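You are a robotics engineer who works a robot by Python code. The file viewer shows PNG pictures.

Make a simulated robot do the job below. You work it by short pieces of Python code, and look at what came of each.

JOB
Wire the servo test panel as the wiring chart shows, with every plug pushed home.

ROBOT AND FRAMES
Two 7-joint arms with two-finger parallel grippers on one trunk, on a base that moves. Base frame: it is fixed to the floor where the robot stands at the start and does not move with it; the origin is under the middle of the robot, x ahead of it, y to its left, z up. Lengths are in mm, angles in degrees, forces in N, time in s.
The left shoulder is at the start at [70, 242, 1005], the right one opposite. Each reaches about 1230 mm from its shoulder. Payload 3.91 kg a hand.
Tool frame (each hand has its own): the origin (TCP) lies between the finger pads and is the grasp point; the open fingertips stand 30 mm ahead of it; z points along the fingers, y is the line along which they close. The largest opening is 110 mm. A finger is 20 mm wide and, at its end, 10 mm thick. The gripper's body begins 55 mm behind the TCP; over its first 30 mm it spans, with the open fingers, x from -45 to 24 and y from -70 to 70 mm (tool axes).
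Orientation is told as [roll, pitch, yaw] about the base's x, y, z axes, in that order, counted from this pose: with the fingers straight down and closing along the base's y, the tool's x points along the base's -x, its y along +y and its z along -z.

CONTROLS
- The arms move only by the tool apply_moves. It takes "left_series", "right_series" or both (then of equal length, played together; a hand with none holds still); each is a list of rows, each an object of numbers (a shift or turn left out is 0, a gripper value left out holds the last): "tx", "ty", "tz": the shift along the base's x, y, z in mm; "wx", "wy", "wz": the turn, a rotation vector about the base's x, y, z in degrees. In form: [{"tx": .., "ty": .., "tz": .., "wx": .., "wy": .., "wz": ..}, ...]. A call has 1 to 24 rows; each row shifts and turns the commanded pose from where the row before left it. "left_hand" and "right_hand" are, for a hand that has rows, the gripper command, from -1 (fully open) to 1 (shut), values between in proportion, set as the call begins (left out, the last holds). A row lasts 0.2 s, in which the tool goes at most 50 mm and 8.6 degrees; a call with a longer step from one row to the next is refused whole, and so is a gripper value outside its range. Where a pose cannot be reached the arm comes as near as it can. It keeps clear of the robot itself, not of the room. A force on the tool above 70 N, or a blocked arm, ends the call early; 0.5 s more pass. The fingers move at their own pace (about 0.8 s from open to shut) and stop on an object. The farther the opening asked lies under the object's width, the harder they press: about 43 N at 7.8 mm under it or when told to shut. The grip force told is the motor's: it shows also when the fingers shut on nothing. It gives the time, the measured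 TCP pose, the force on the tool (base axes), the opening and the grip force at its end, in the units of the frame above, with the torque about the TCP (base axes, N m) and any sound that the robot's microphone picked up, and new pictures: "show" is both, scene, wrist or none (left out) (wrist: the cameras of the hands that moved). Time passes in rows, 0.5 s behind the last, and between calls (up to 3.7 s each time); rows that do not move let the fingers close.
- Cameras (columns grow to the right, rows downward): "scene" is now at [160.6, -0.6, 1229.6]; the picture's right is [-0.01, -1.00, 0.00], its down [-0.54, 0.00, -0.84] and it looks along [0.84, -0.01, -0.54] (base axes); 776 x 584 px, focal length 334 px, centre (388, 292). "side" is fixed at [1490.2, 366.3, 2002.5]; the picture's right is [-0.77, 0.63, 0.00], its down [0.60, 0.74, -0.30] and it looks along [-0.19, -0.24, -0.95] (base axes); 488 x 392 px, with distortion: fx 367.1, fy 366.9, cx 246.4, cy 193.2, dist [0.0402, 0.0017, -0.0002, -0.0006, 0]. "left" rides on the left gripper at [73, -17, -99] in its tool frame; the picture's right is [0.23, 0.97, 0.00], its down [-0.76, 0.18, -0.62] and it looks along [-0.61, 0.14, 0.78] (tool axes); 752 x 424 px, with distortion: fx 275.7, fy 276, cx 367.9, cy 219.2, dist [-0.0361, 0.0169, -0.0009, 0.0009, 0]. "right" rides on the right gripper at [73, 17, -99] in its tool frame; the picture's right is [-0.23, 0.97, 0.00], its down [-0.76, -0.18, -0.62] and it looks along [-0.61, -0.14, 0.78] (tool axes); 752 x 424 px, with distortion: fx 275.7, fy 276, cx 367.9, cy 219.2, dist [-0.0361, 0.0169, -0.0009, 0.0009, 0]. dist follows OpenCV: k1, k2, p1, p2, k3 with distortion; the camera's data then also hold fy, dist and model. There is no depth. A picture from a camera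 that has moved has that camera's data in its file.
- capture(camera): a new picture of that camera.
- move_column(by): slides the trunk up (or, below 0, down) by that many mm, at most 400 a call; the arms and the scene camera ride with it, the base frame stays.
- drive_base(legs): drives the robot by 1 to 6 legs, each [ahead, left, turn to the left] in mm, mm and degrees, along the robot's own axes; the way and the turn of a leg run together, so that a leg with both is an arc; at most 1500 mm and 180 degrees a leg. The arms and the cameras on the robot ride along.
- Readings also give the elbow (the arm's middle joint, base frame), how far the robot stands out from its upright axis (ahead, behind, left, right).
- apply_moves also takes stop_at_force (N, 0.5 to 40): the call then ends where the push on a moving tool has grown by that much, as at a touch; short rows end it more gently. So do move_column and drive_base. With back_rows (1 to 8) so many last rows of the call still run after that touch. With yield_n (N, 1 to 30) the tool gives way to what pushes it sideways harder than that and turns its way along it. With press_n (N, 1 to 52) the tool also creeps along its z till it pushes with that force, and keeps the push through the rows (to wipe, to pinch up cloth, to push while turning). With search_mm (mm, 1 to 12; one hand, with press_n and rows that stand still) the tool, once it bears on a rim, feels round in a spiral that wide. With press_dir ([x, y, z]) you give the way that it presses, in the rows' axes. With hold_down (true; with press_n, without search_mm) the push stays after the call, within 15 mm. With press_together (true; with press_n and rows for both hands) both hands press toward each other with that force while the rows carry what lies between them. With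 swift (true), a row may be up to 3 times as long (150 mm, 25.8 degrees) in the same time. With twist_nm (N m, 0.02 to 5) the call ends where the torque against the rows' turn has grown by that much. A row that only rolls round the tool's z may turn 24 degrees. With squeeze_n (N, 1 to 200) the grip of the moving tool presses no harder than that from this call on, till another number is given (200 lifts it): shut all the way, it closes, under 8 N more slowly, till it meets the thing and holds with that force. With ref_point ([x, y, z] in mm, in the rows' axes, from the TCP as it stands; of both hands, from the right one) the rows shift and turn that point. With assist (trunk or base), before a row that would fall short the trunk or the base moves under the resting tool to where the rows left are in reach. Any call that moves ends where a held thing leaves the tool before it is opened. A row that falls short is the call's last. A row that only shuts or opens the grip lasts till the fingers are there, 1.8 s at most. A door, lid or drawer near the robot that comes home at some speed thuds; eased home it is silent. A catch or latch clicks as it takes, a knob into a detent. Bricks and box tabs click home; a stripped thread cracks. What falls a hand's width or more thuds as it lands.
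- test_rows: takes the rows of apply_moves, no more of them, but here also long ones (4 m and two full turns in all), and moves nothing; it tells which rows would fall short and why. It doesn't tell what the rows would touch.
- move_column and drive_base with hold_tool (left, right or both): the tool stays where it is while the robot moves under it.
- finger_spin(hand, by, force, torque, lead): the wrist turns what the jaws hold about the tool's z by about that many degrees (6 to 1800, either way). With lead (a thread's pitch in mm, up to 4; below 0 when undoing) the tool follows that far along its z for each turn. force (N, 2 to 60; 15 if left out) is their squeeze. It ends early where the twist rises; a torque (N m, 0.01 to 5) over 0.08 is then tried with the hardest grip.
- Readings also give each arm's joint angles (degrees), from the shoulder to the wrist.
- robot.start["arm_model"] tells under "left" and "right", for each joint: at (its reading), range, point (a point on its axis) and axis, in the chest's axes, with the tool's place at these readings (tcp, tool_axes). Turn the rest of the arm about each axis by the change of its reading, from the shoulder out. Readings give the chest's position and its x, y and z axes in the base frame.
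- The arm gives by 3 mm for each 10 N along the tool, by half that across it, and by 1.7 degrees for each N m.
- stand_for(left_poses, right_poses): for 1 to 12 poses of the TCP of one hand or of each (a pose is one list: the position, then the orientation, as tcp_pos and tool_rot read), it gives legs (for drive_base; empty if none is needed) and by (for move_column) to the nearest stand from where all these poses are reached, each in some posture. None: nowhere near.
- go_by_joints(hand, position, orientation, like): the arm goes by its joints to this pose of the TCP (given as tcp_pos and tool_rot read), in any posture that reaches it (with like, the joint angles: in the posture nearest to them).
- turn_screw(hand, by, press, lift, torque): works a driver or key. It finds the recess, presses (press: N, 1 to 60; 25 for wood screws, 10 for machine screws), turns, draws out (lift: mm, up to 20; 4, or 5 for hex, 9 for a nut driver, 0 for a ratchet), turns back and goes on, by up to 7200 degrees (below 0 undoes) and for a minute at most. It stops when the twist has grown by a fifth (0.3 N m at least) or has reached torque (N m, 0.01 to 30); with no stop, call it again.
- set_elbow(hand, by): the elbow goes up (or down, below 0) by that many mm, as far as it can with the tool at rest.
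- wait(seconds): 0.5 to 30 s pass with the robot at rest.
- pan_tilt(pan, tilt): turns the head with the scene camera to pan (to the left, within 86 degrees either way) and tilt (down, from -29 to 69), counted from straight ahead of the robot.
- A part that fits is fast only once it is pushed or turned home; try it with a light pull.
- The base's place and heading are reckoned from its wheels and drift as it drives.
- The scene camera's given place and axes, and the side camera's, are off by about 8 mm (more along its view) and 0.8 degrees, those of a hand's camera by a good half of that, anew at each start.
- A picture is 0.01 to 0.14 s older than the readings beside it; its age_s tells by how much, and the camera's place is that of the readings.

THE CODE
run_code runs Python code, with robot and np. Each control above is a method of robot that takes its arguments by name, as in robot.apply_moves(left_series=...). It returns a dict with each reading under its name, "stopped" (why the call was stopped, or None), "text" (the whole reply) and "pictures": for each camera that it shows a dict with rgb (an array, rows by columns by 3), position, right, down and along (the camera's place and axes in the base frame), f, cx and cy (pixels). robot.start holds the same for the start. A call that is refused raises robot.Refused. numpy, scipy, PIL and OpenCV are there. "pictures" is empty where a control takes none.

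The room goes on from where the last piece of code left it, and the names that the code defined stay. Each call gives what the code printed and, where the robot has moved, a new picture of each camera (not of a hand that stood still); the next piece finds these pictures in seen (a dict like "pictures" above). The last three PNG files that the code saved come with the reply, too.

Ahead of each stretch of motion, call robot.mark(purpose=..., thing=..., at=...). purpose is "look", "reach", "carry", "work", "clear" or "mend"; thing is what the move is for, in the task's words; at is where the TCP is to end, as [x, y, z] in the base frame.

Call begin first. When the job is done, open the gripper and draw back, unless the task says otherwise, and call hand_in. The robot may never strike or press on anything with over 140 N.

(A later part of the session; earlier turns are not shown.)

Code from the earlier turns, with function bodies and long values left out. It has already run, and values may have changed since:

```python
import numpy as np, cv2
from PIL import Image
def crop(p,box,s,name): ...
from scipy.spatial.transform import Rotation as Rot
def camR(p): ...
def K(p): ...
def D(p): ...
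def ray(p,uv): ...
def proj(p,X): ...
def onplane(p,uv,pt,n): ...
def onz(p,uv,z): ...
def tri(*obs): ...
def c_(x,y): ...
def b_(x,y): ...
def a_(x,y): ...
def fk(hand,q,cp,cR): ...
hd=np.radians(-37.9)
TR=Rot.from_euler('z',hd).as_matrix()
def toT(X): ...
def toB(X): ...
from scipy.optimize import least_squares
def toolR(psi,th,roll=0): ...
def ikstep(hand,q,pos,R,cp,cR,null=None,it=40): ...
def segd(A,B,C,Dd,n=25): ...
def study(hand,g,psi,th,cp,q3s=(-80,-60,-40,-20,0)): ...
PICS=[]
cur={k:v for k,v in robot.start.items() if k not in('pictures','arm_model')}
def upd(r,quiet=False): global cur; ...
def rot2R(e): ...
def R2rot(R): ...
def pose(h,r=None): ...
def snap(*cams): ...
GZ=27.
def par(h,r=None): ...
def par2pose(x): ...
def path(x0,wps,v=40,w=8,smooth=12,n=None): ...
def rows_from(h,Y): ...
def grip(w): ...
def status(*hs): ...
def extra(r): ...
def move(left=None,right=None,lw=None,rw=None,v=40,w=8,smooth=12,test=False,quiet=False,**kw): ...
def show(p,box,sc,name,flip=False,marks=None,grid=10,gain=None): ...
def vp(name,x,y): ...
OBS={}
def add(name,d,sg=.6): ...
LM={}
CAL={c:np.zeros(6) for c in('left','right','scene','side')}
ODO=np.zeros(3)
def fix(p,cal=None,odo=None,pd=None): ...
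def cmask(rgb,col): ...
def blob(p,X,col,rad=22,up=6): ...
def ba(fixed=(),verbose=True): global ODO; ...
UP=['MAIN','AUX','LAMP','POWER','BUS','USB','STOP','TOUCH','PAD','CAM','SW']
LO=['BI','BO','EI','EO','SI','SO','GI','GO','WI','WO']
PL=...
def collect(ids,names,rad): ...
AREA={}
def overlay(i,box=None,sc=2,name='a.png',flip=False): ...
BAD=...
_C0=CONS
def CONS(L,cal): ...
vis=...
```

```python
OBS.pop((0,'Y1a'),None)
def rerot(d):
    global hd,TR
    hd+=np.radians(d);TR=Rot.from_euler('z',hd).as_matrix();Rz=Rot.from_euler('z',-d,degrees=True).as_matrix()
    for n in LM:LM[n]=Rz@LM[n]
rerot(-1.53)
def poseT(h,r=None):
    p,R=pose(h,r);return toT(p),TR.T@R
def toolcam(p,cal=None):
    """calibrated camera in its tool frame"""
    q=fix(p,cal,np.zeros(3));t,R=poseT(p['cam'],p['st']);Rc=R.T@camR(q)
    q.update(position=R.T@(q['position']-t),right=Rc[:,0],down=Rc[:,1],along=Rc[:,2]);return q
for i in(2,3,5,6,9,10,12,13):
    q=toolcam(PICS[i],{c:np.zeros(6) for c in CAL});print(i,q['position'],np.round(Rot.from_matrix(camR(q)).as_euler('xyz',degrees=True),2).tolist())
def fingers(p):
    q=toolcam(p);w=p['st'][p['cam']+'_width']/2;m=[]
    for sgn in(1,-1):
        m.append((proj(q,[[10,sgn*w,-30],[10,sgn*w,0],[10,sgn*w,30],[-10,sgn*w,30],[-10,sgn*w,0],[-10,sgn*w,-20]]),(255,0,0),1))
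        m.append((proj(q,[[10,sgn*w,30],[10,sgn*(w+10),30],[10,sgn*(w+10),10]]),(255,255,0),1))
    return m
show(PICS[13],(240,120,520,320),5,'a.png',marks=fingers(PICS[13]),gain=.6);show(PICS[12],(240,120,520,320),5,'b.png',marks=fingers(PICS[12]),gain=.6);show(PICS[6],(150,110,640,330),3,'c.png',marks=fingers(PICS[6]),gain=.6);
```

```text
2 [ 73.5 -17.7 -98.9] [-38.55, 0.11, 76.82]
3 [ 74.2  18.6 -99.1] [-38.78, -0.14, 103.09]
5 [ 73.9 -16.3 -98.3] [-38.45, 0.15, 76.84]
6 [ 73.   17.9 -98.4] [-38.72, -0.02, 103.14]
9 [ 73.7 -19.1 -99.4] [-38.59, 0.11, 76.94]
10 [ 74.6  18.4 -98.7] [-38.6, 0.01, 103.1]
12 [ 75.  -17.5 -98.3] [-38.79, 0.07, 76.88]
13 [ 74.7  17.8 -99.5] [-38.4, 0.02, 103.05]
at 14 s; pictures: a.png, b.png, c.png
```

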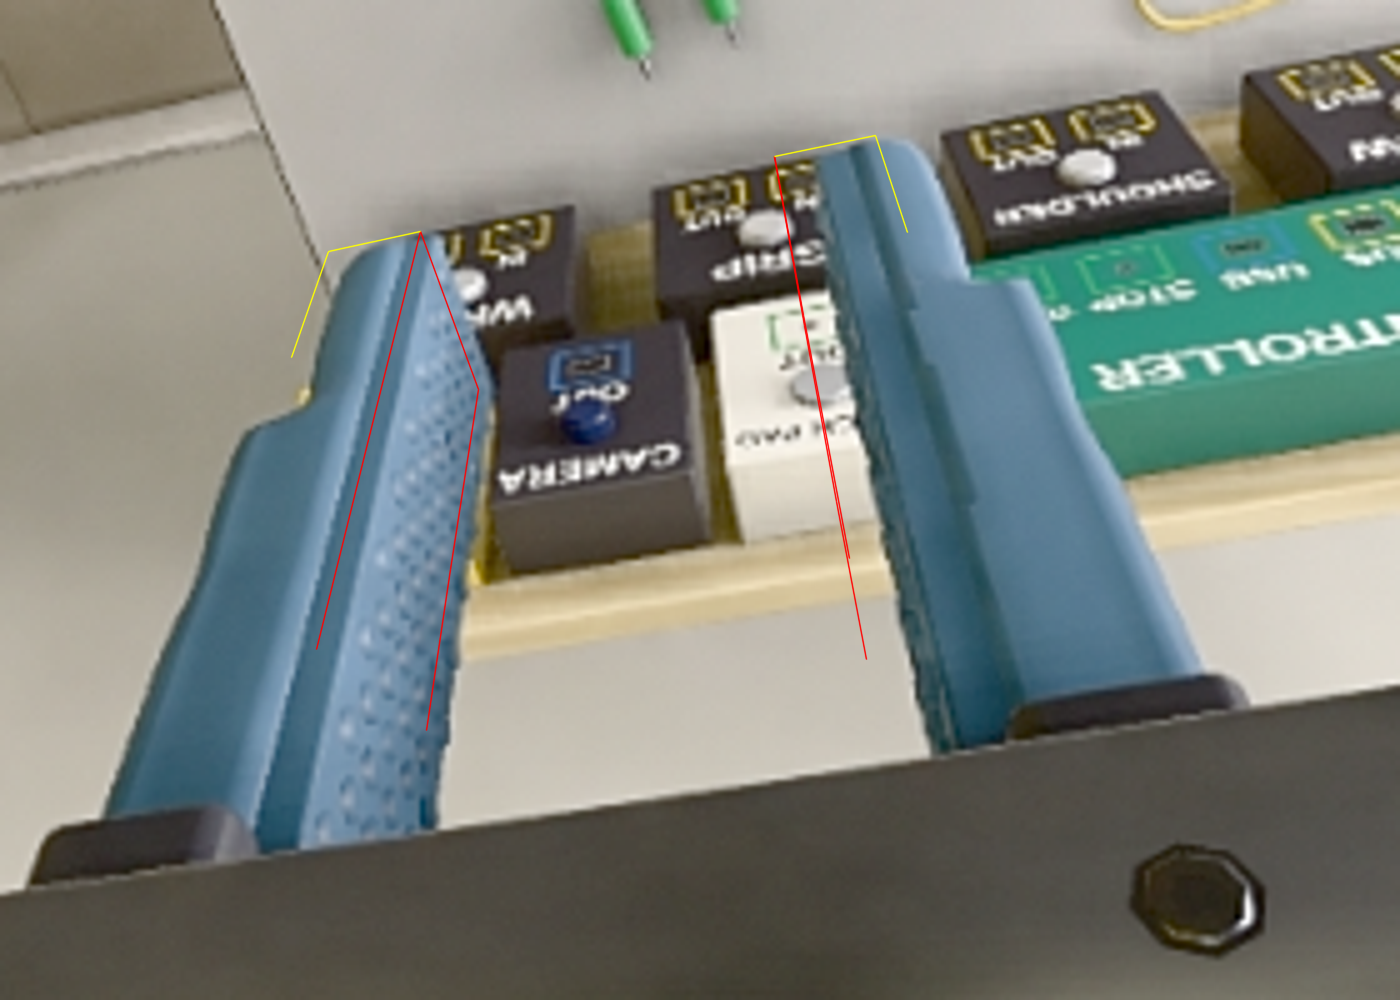

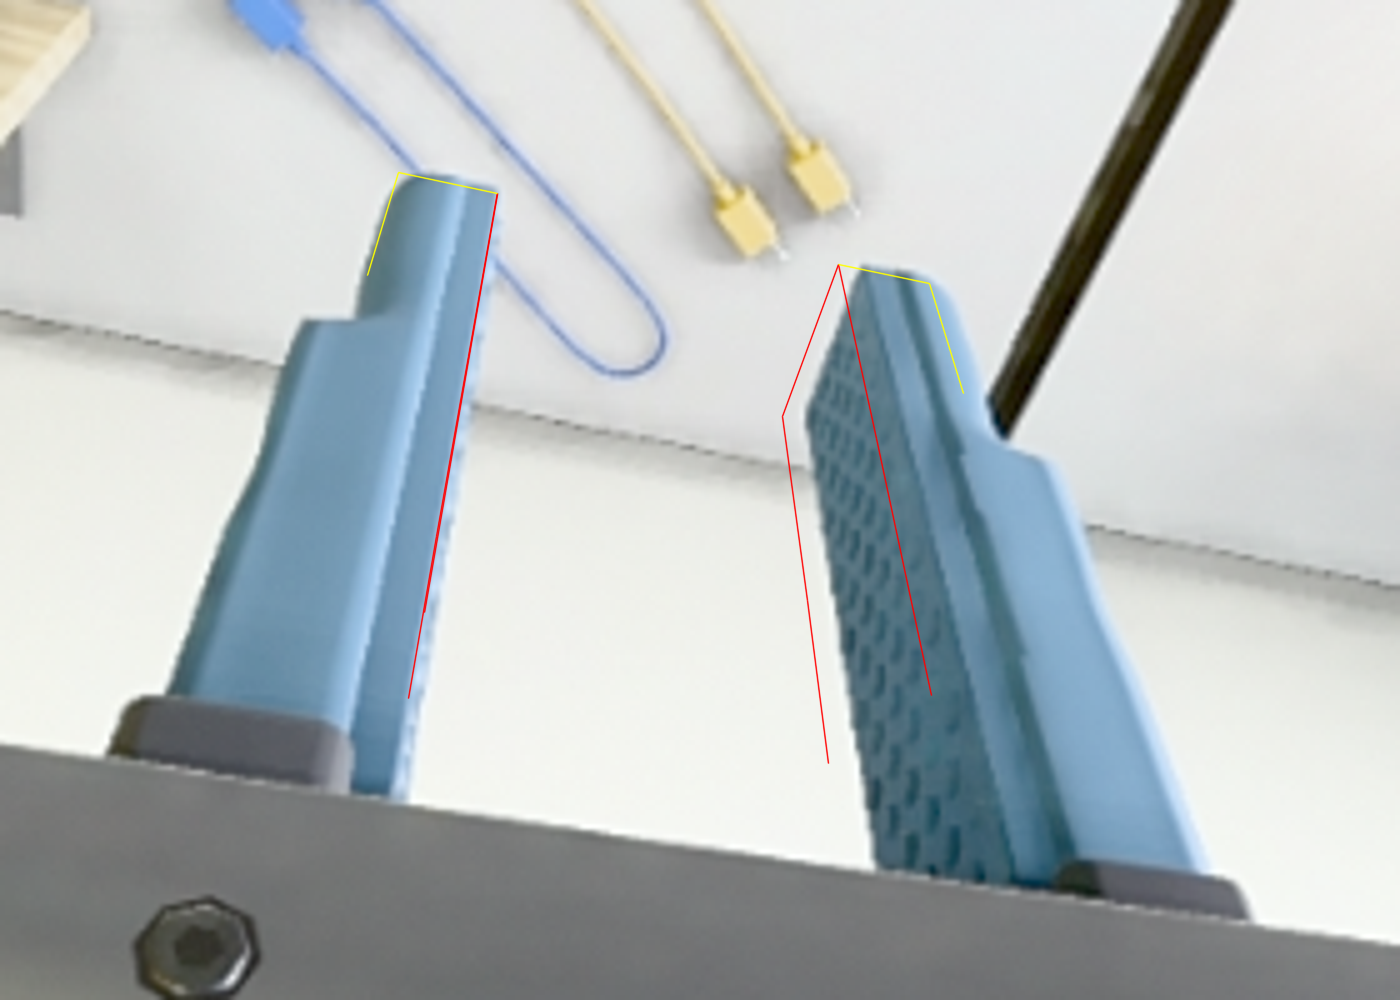

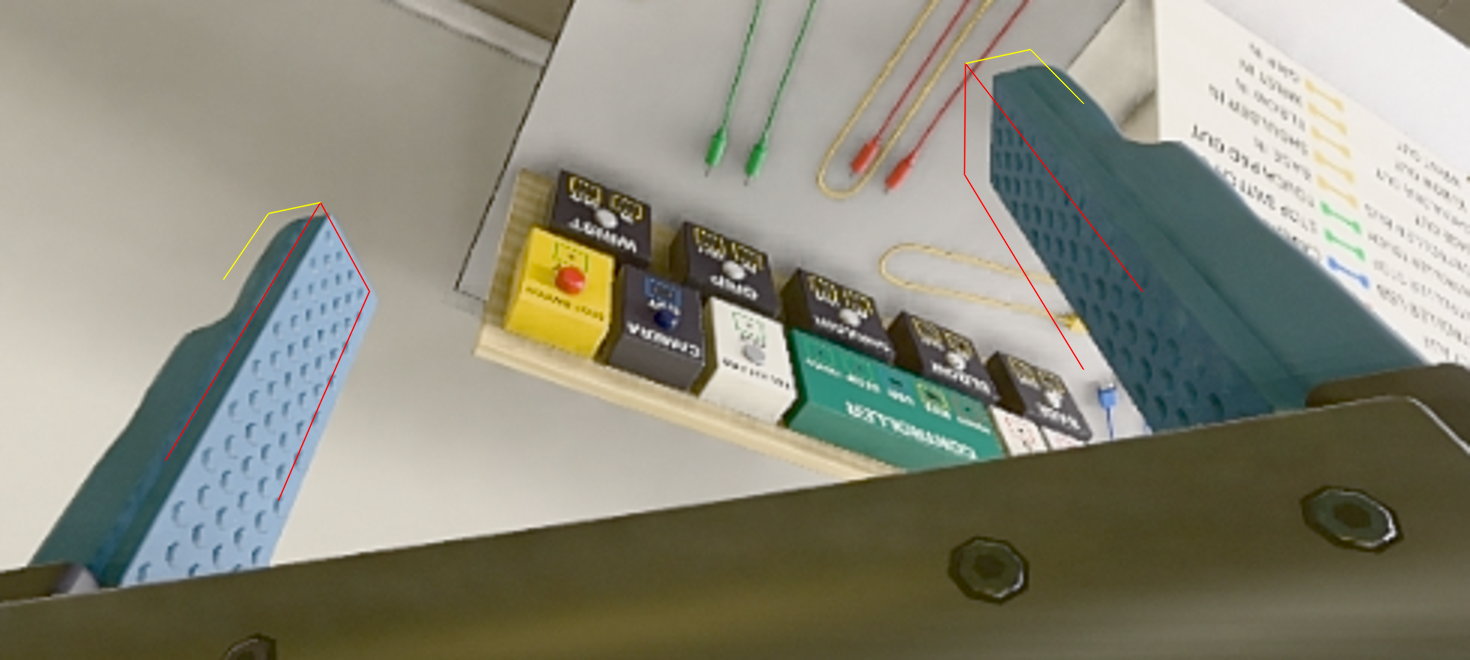

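```python
def tiles(items,name,half=22,sc=8,cols=4,gain=.7):
    T=[];TV.clear()
    for p,c in items:
        x0,y0=int(c[0]-half),int(c[1]-half);T.append(show(p,(x0,y0,x0+2*half,y0+2*half),sc,'/tmp/t.png',gain=gain));TV.append((x0,y0,p))
    while len(T)%cols:T.append(T[0]*0)
    Image.fromarray(np.vstack([np.hstack(T[i:i+cols]) for i in range(0,len(T),cols)])).save(name);TV.append((2*half*sc,sc,cols))
TV=[]
def tp(x,y):
    W,sc,cols=TV[-1];i=int(y//W)*cols+int(x//W);x0,y0,p=TV[i]
    return p,(x0+(x%W+.5)/sc-.5,y0+(y%W+.5)/sc-.5)
tiles([(PICS[13],(332,182)),(PICS[13],(406,164)),(PICS[6],(266,196)),(PICS[6],(482,152)),
       (PICS[12],(336,168)),(PICS[12],(408,188)),(PICS[5],(260,159)),(PICS[5],(472,203)),
       (PICS[13],(147,342)),(PICS[13],(231,331)),(PICS[13],(479,299)),(PICS[13],(600,283)),
       (PICS[12],(166,295)),(PICS[12],(279,310)),(PICS[12],(512,339)),(PICS[12],(592,348))],'a.png',half=24,sc=7)
```

```text
at 14 s; pictures: t.png, a.png
```

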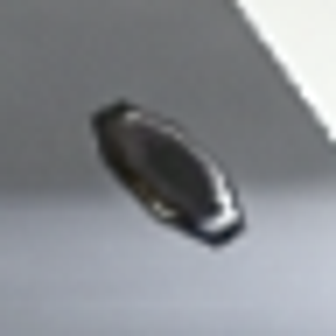

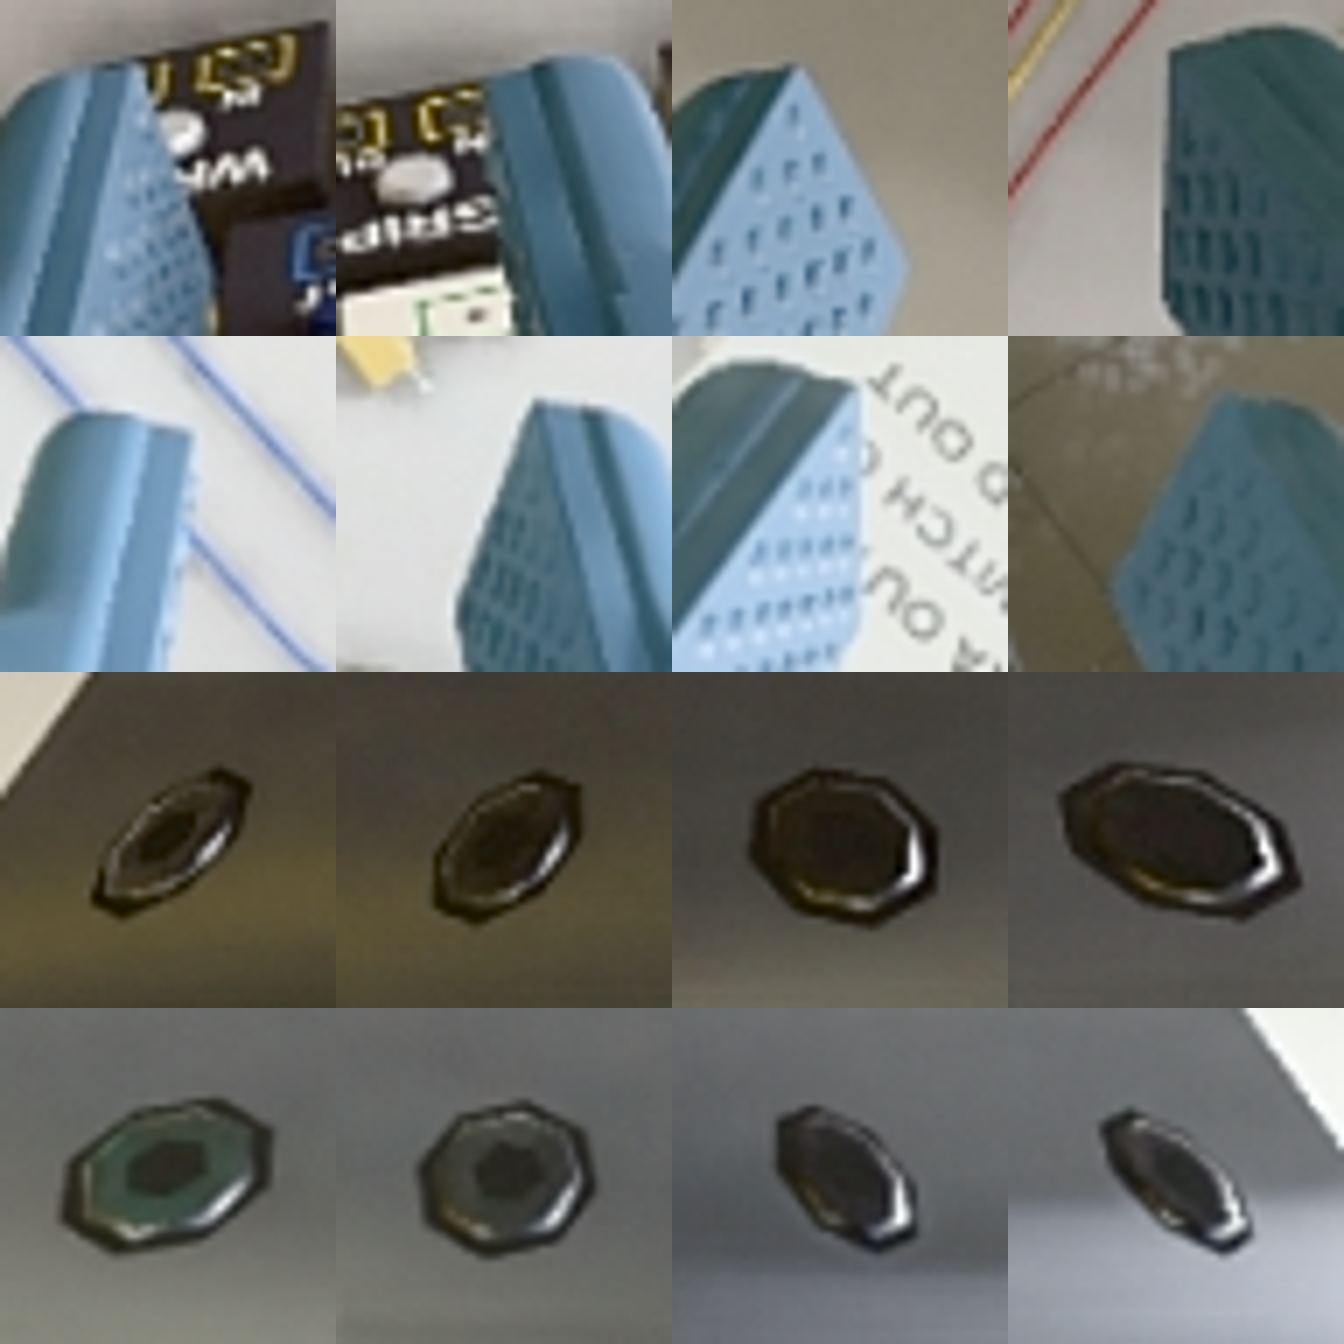

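```python
FO=[]
for (x,y),sx,sg in [((137,62),10,-1),((219,292),-10,-1),((482,80),10,1),((796,63),10,-1),((909,264),-10,-1),((1171,50),10,1),((1163,297),-10,1),
   ((193,433),10,-1),((535,400),10,1),((454,615),-10,1),((859,382),10,-1),((857,630),-10,-1),((1224,397),10,1),((1110,589),-10,1)]:
    p,uv=tp(x,y);FO.append((p['cam'],'tip',sx,sg,p['st'][p['cam']+'_width'],uv))
for k,(x,y) in enumerate([(171,842),(508,846),(844,847),(1180,840),(166,1176),(507,1178),(847,1180),(1177,1182)]):
    p,uv=tp(x,y);FO.append((p['cam'],'screw',[1,0,0,1][k%4],[-1,-1,1,1][k%4],0,uv))
NOM={}
def setnom():
    for h in('left','right'):
        ps=[];Rs=[];seen_=set()
        for p in PICS:
            if p['cam']!=h:continue
            key=tuple(p['st'][h+'_tcp_pos'])
            if key in seen_:continue
            seen_.add(key);t,R=pose(h,p['st']);ps.append(R.T@(p['position']-t));Rs.append(R.T@camR(p))
        NOM[h]=(np.mean(ps,0),Rot.from_matrix(Rs).mean().as_matrix(),np.std(ps,0),len(ps))
setnom()
def tcam(h,cal=None):
    c=(cal or CAL)[h];pos,R=NOM[h][:2];pos=pos+R@c[:3];R=R@Rot.from_rotvec(c[3:],degrees=True).as_matrix()
    q=dict(PICS[2]);q.update(position=pos,right=R[:,0],down=R[:,1],along=R[:,2]);return q
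LM['_s']=np.array([24.,25,-62]);LM['_s2']=np.array([50.,0,0]);LM['_t']=np.array([10.,0,30]);EXTRA=['_s','_s2','_t']
def fres(L,cal):
    o=[];qs={h:tcam(h,cal) for h in('left','right')}
    for h,kind,a,sg,w,uv in FO:
        X=[np.sign(a)*L['_t'][0],sg*(w/2+L['_t'][1]),L['_t'][2]] if kind=='tip' else [L['_s'][0],sg*(L['_s2'][0] if a else L['_s'][1]),L['_s'][2]]
        o+=list((proj(qs[h],X)[0]-uv)/.5)
    return o
def ba(verbose=True):
    global ODO
    setnom()
    ids=sorted({k[0] for k in OBS});cnt={}
    for (i,n) in OBS:cnt[n]=cnt.get(n,0)+1
    nm=[n for n in LM if cnt.get(n,0)>=1 or n in EXTRA];ix={n:i for i,n in enumerate(nm)};cams=list(CAL)
    by={i:[(n,OBS[(i,n)]) for (j,n) in OBS if j==i] for i in ids}
    L0=np.array([LM[n] for n in nm])
    def res(x,det=False):
        cal={c:x[6*i:6*i+6] for i,c in enumerate(cams)};odo=x[24:27];L=x[27:].reshape(-1,3);out=[];dd={}
        for i in ids:
            q=fix(PICS[i],cal,odo);X=L[[ix[n] for n,_ in by[i]]];e=(proj(q,X)-np.array([o[0] for _,o in by[i]]))
            dd[i]=e;sg=np.array([o[1] for _,o in by[i]]);out.append((e/sg[:,None]).ravel())
        if det:return dd
        for c in cams: out.append(cal[c]/(np.array([3,3,4,.4,.4,.4]) if c in('left','right') else np.array([8,8,12,.8,.8,.8])))
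        out.append(odo/[15,15,1]);out.append((L-L0).ravel()/200)
        Ld=dict(zip(nm,L));out.append(CONS(Ld,cal));out.append(fres(Ld,cal));out.append((Ld['_t']-[10,0,30])/[.5,.5,.3]);out.append([(Ld['_s'][0]-24)/3])
        return np.concatenate(out)
    x0=np.r_[np.concatenate([CAL[c] for c in cams]),ODO,L0.ravel()]
    r=least_squares(res,x0,loss='soft_l1',f_scale=1.5,max_nfev=30,x_scale='jac');x=r.x
    for i,c in enumerate(cams):CAL[c]=x[6*i:6*i+6]
    ODO=x[24:27]
    for n in nm:LM[n]=x[27:].reshape(-1,3)[ix[n]]
    if verbose:
        print({c:np.round(v,2).tolist() for c,v in CAL.items()},ODO,[LM[n] for n in EXTRA],'finger rms',np.std(fres(LM,CAL))*.5)
        for i,e in res(x,True).items():
            d=np.linalg.norm(e,axis=1);print(i,PICS[i]['cam'],len(d),'rms %.2f'%np.sqrt((d**2).mean()),[(n,round(float(v),1)) for (n,_),v in zip(by[i],d) if v>1.5])
ba()
for n in LM:print(n,LM[n])
print(tcam('left')['position'],tcam('right')['position'])
```

```text
{'left': [-1.65, -2.74, 4.15, -0.6, -0.1, -0.08], 'right': [-2.58, 0.22, 7.19, -0.5, 0.56, -0.01], 'scene': [2.85, 0.56, 8.29, -0.35, 0.56, -0.18], 'side': [-5.36, 3.05, -9.15, -0.06, -0.06, 1.21]} [ 4.1  7.2 -1.2] [array([ 23.5,  25.2, -63.9]), array([46.,  0.,  0.]), array([ 9.8,  0.7, 29.9])] finger rms 0.35315105751133874
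0 scene 6 rms 0.24 []
1 side 19 rms 0.37 []
2 left 4 rms 0.49 []
3 right 4 rms 0.73 []
4 scene 8 rms 0.23 []
5 left 9 rms 0.77 []
6 right 8 rms 0.62 []
9 left 8 rms 0.40 []
10 right 4 rms 0.72 []
11 scene 9 rms 0.22 []
12 left 22 rms 0.36 []
13 right 25 rms 0.39 []
15 scene 34 rms 0.27 []
AUX [425.9 582.5 968.7]
BI [425.9 610.2 858.4]
BO [426.  570.4 858.4]
BUS [426.1 415.2 968.7]
CAM [426.3 145.  968.6]
EI [426.  486.2 858.4]
EO [426.1 444.8 858.5]
GO [426.3 194.7 858.4]
LAMP [425.9 517.9 968.6]
MAIN [425.8 622.3 968.7]
PAD [426.2 225.3 968.7]
POWER [426.  455.2 968.6]
SI [426.2 361.1 858.4]
SO [426.2 320.  858.4]
STOP [426.1 335.1 968.7]
USB [426.2 375.  968.7]
WI [426.3 110.1 858.4]
TOUCH [426.2 294.9 968.7]
SW [426.4  64.6 968.7]
GI [426.2 234.9 858.4]
WO [426.4  68.7 858.4]
R2a [581.4 467.  806.5]
R2b [541.4 460.2 806.5]
Y3a [372.9 629.3 807.9]
Y3b [333.9 621.3 807.9]
Ba [445.2 743.2 805.3]
Bb [414.5 768.3 805.4]
Y5a [487.7 964.4 807.9]
Y5b [458.8 990.8 808. ]
Y4a [301.  895.9 808.1]
Y4b [292.8 934.1 808. ]
G2a [ 286.6 1044.3  806.1]
G2b [ 286.6 1084.2  806. ]
G1a [362.  171.1 806. ]
G1b [355.7 210.1 806.1]
R1a [308.6 301.5 806.1]
R1b [309.1 340.9 806.1]
Y1a [ 80.2 177.7 808. ]
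Y1b [107.  208.  808.2]
Y2a [116.6 271.5 808.3]
Y2b [116.8 312.  808. ]
_s [ 23.5  25.2 -63.9]
_s2 [46.  0.  0.]
_t [ 9.8  0.7 29.9]
[ 73.2 -19.1 -93.8] [ 70.2  14.6 -93.4]
at 14 s; pictures: none, as the robot has not moved
```

```python
status('right')
for n,uv in dict(chTR=(986,346),chTL=(260,325)).items(): print(n,onz(fix(PICS[15]),(100+uv[0]/3-.33,130+uv[1]/3-.33),1070))
for n,a,b in [('TR',(986,346),c_(526,384)),('TL',(260,325),c_(552,893)),('BR',(951,719),c_(640,516)),('BL',(384,703),c_(672,932))]:
    print(n,tri((fix(PICS[15]),(100+a[0]/3-.33,130+a[1]/3-.33)),(fix(PICS[1]),b)))
for n,b in dict(NR=c_(668,174),FR=c_(100,184),NL=c_(796,1266),FL=c_(54,1278),cb=c_(452,518),cbl=c_(464,932),g1=c_(464,595),g2=c_(476,843),bBL=c_(250,757),foot=c_(140,703),foot2=c_(283,728)).items(): print(n,onz(fix(PICS[1]),b,800))
print([onz(fix(PICS[1]),c_(*b),1060) for b in[(210,674),(226,674),(214,8),(231,8)]])
move(right=[(110,160,1000,-160,15),(78,180,870,-222,22)],w=8.4,test=True)
```

```text
right t14 G [ 227.6  203.4 1264.2    0.8    0.3    0. ] F [0.  0.1 0.3] w 36.6 0.0 q [  94.   71.  -76.  141.  -76.  100. -109.] elb [  33. -253. 1390.]
chTR [ 210.7  416.6 1070. ]
chTL [ 216.6  831.  1070. ]
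TR (array([ 214.7,  415.7, 1064.5]), [0.1, 0.1])
TL (array([ 221.1,  836.3, 1063.3]), [0.5, 0.5])
BR (array([ 64.5, 417.6, 804.3]), [0.4, 0.4])
BL (array([ 70.8, 837.4, 801.7]), [0.4, 0.4])
NR [ -2.4   0.7 800. ]
FR [632.5  -0.7 800. ]
NL [  -5.9 1117.4  800. ]
FL [ 626.6 1118.   800. ]
cb [255.7 414.1 800. ]
cbl [262.7 834.2 800. ]
g1 [247.3 499.  800. ]
g2 [247.5 751.2 800. ]
bBL [462.3 663.4 800. ]
foot [570.6 606.7 800. ]
foot2 [430.2 634.8 800. ]
[array([ 474.3,  662.3, 1060. ]), array([ 461.8,  662.5, 1060. ]), array([ 478.2,   18.7, 1060. ]), array([ 462.6,   19. , 1060. ])]
28 right hand would fall short: row 3, 4, 5, 6, 7, 8, 9, 10, 11, 12, 13, 14, 15, 16, 17, 18, 19 (row 3: joint 4 at its end (1 is at the shoulder); short by 5.0 mm and 2.0 degrees; another posture of the arm reaches the last pose; with assist the robot looks for a place from which the rows are in reach)
at 14 s; pictures: scene, side
```

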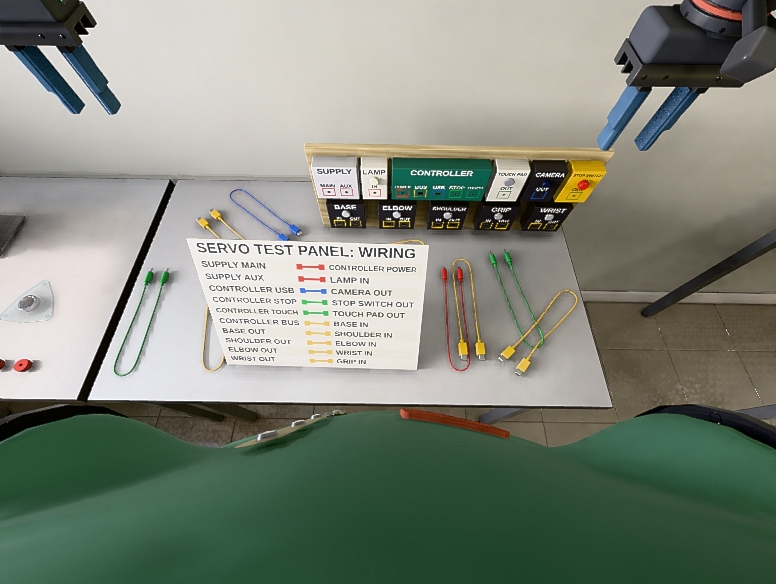

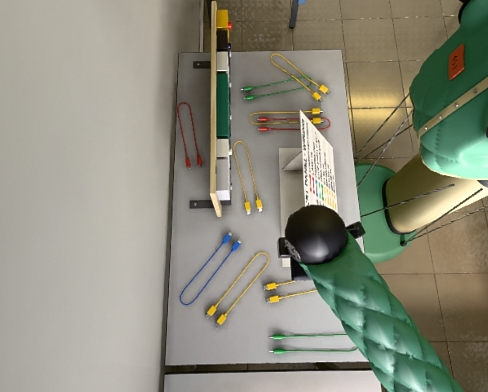

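```python
CH=(np.array([215,416,1064.]),np.array([221,836,1064.]))
def chartd(P_):
    P_=np.atleast_2d(P_);a=np.array([65,417,802.]);e1=np.array([6,420,0.]);e2=np.array([150,-2,262.])
    s1=np.clip((P_-a)@e1/(e1@e1),0,1);s2=np.clip((P_-a)@e2/(e2@e2),0,1)
    return np.linalg.norm(P_-(a+s1[:,None]*e1+s2[:,None]*e2),axis=1)
def boxd(P_,lo,hi): P_=np.atleast_2d(P_);return np.linalg.norm(np.maximum(0,np.maximum(lo-P_,P_-hi)),axis=1)
def paneld(P_): return np.minimum(np.minimum(boxd(P_,np.array([426,30,835]),np.array([462,645,1045])),boxd(P_,np.array([462,18,800]),np.array([477,663,1062]))),np.maximum(0,655-np.atleast_2d(P_)[:,0]))
def handpts(h):
    s=-1 if h=='left' else 1
    b=[(x,y,z,0) for x in(-45,-10,24) for y in(-62,-30,0,30,62) for z in(-55,-85,-105)]
    return np.array(b+[(82,s*19,-110,30),(55,s*12,-145,22),(0,0,-135,42),(0,0,-205,62)],float)
def check(h,wps,x0=None,q3=None,step=3,v=40,w=8,smooth=12):
    x0=par(h) if x0 is None else np.array(list(x0)+[0]*(6-len(x0)),float);Y=path(x0,wps,v,w,smooth);q=np.array(cur[h+'_joint angles']);q3=q[2] if q3 is None else q3
    cp=toT(cur['chest position']);cR=TR.T@np.array(cur['chest axes']).T;H=handpts(h);out=[]
    for i,x in enumerate(Y):
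        R=toolR(*x[3:]);pos=x[:3]-GZ*R[:,2];q,e,m=ikstep(h,q,pos,R,cp,cR,q3);t,T,p,a=fk(h,q,cp,cR)
        Pn=pos+H[:,:3]@R.T;fa=p[3]+np.linspace(0,.92,30)[:,None]*(p[5]-p[3])
        out.append((i,x.round(),q.round(),round(m),round(min(chartd(Pn)-H[:,3])),round(min(paneld(Pn)-H[:,3])),round(min(chartd(fa))-55),round(min(paneld(fa))-55)))
    for o in out[::-step][::-1]: print(*o)
    print('min: joint margin, hand-chart, hand-panel, forearm-chart, forearm-panel',np.array([o[3:] for o in out]).min(0))
W1=[(215,150,1040,-110,4),(120,150,915,-195,18),(78,180,870,-222,22)]
check('right',W1,w=8.4);move(right=W1,w=8.4,test=True)
```

```text
0 [ 227.  201. 1256.   -3.    0.    0.] [  92.   71.  -76.  140.  -78.   99. -106.] 4 312 330 418 390
3 [ 224.  189. 1205.  -28.    1.    0.] [ 85.  73. -76. 142. -85.  97. -82.] 2 274 278 384 379
6 [ 221.  177. 1155.  -53.    2.    0.] [ 78.  75. -76. 143. -92.  95. -59.] 1 246 233 351 341
9 [ 219.  165. 1105.  -78.    3.    0.] [ 70.  76. -76. 142. -98.  93. -35.] 2 205 199 321 303
12 [ 216.  153. 1054. -103.    4.    0.] [  63.   76.  -76.  141. -104.   91.  -12.] 3 189 169 297 267
15 [ 195.  150. 1014. -128.    7.    0.] [  58.   75.  -76.  140. -107.   92.   13.] 4 190 153 273 246
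18 [ 168.  150.  978. -152.   11.    0.] [  52.   75.  -76.  139. -106.   91.   37.] 5 194 133 257 230
21 [ 140.  150.  942. -177.   15.    0.] [  47.   76.  -76.  138. -104.   87.   59.] 6 201 140 258 220
24 [ 110.  157.  904. -201.   19.    0.] [  41.   78.  -76.  136. -102.   77.   79.] 8 202 179 272 226
27 [  78.  180.  870. -222.   22.    0.] [  34.   79.  -76.  137. -105.   66.   97.] 7 187 224 280 254
min: joint margin, hand-chart, hand-panel, forearm-chart, forearm-panel [  1 187 132 255 219]
28 every row is in reach
at 14 s; pictures: scene, side
```

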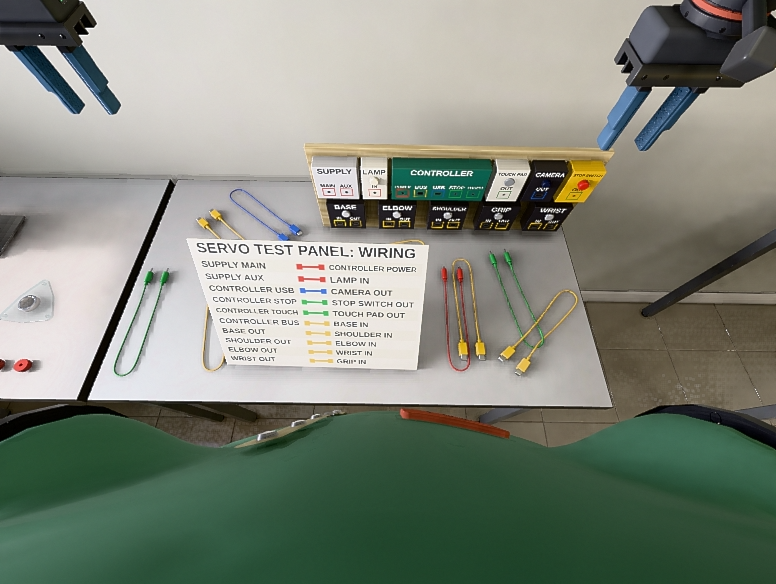

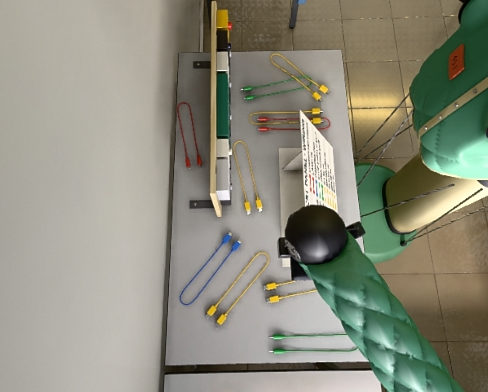

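```python
def move(left=None,right=None,lw=None,rw=None,v=40,w=8.4,smooth=12,test=False,quiet=False,**kw):
    W={h:x for h,x in(('left',left),('right',right)) if x is not None}
    n=max(len(path(par(h),x,v,w,smooth)) for h,x in W.items())
    RS={h:rows_from(h,path(par(h),x,v,w,smooth,n)) for h,x in W.items()}
    if test:
        out={h+'_series':rows_from(h,path(par(h),x,v,w,smooth,min(n,24))) for h,x in W.items()}
        t=robot.test_rows(**out)['text'];print(n,t);return t=='every row is in reach'
    k=int(np.ceil(n/24));sz=int(np.ceil(n/k))
    for i in range(0,n,sz):
        a={h+'_series':RS[h][i:i+sz] for h in W}
        if i==0:
            if lw is not None:a['left_hand']=grip(lw)
            if rw is not None:a['right_hand']=grip(rw)
        last=i+sz>=n
        r=upd(robot.apply_moves(**a,**kw,**({} if last else {'show':'wrist'})),True);extra(r)
        for c,p in r['pictures'].items():
            p=dict(p);p.update(cam=c,id=len(PICS),st=dict(cur));PICS.append(p);print('midway picture',p['id'])
        if r['stopped']:break
    if not quiet: status(*W)
    return r
def extra(r):
    for l in r['text'].split('\n'):
        k=l.split(':')[0]
        if not(k.startswith(('left_','right_','left joints','right joints')) or k in('t','trunk travel left (down, up)','robot x, y, heading','stands out','chest position','chest axes','head pan, tilt')): print('  >>',l)
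def mark(purpose,thing,x):
    x=np.array(list(x)+[0]*(6-len(x)),float);robot.mark(purpose=purpose,thing=thing,at=[float(v) for v in par2pose(x)[0].round(1)])
W1[-1]=(79,179,850,-222,22)
mark('reach','yellow cable plug for GRIP IN',(79,179,808,-222,22))
move(right=W1,rw=32)
p=snap('right');print(p['id'])
show(p,(220,20,520,260),4.5,'a.png',True,marks=[(proj(fix(p),[LM['Y1a'],LM['Y1b'],LM['Y2a']]),(255,0,255))]);
```

```text
midway picture 16
right t22 G [  78.9  179.9  851.9 -221.8   21.9    0.3] F [ 0.1 -0.2 -0.8] w 32.2 0.1 q [  50.   78.  -97.  135. -107.   61.   99.] elb [ -61. -275. 1285.]
17
at 21 s; pictures: scene, right, side, a.png
```

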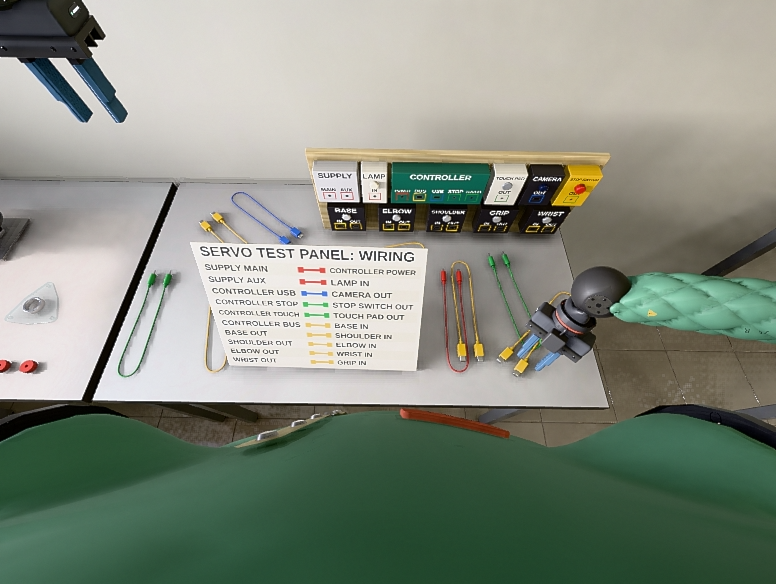

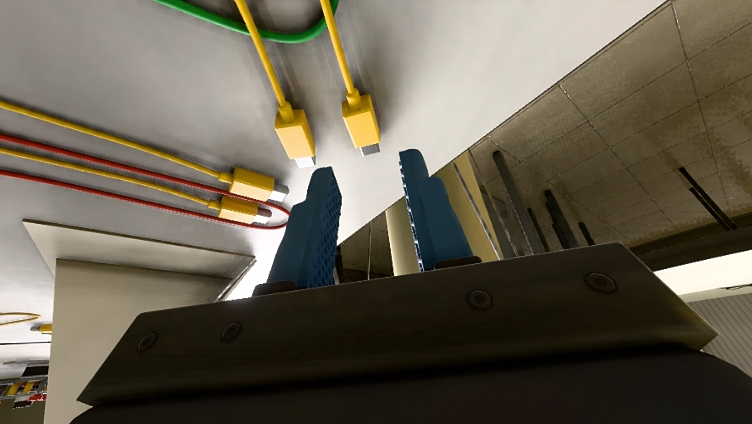

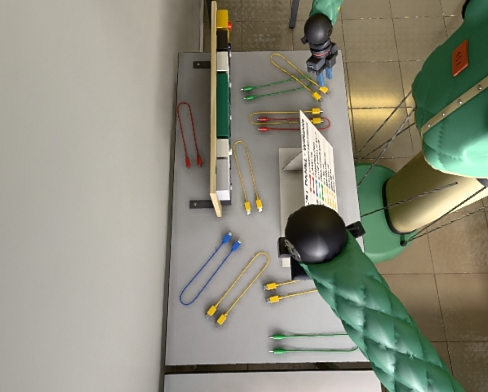

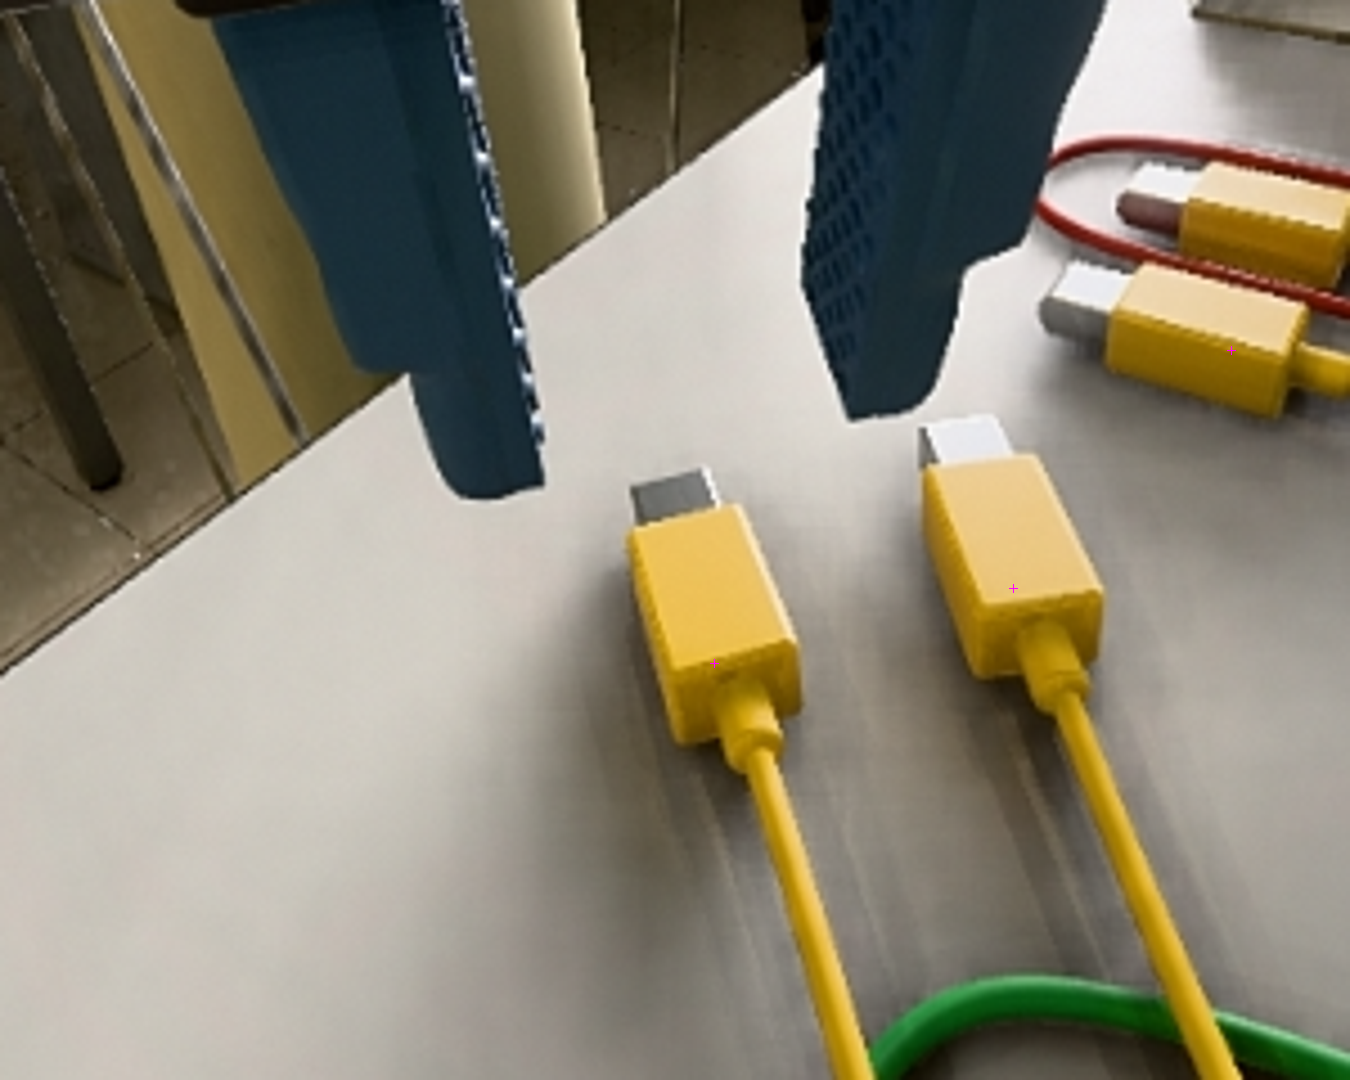

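```python
q=fix(p)
pk={'a':[((1,1,1),(627,532)),((1,-1,1),(741,503)),((-1,-1,1),(794,640)),((-1,1,1),(670,672)),((-1,1,-1),(677,746)),((-1,-1,-1),(803,708)),(('n',1),(630,486)),(('n',-1),(708,467))],
'b':[((1,1,1),(922,465)),((1,-1,1),(1035,452)),((-1,-1,1),(1101,589)),((-1,1,1),(980,605)),((-1,1,-1),(979,680)),((-1,-1,-1),(1102,660)),((1,1,-1),(922,522)),(('n',1),(922,424)),(('n',-1),(997,413))],
'c':[((1,-1,1),(1143,262)),((1,1,1),(1112,310)),((-1,-1,1),(1308,304)),((-1,1,1),(1286,356)),((1,1,-1),(1106,366)),((-1,1,-1),(1279,418)),(('n',-1),(1072,262)),(('n',1),(1045,298))]}
def f(x):
    L_,W_,H_,nl,nw,nh=x[:6];o=[]
    for i,k in enumerate(pk):
        u,v,ps=x[6+3*i:9+3*i];R=Rot.from_euler('z',ps,degrees=True).as_matrix()
        for c,xy in pk[k]:
            X=np.array([L_/2+nl,c[1]*nw/2,nh]) if c[0]=='n' else np.array(c)*[L_/2,W_/2,H_/2]
            o+=list(proj(q,R@X+[u,v,800+H_/2])[0]-vp('a.png',*xy))
    o.append((nh-4.5)*.5)
    return o
r=least_squares(f,[30,18,14,12,12,4,80,178,138,107,208,138,116,271,180]);print(np.round(r.x,2).tolist(),np.std(r.fun))
Image.fromarray(PICS[16]['rgb']).resize((1504,848)).save('b.png')
show(p,(200,150,310,240),10,'c.png',True);
```

```text
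[26.58, 16.23, 12.39, 11.75, 12.01, 3.2, 74.41, 184.93, 139.93, 103.43, 214.64, 131.52, 111.46, 276.32, 181.93] 0.6570516639266256
at 21 s; pictures: b.png, c.png
```

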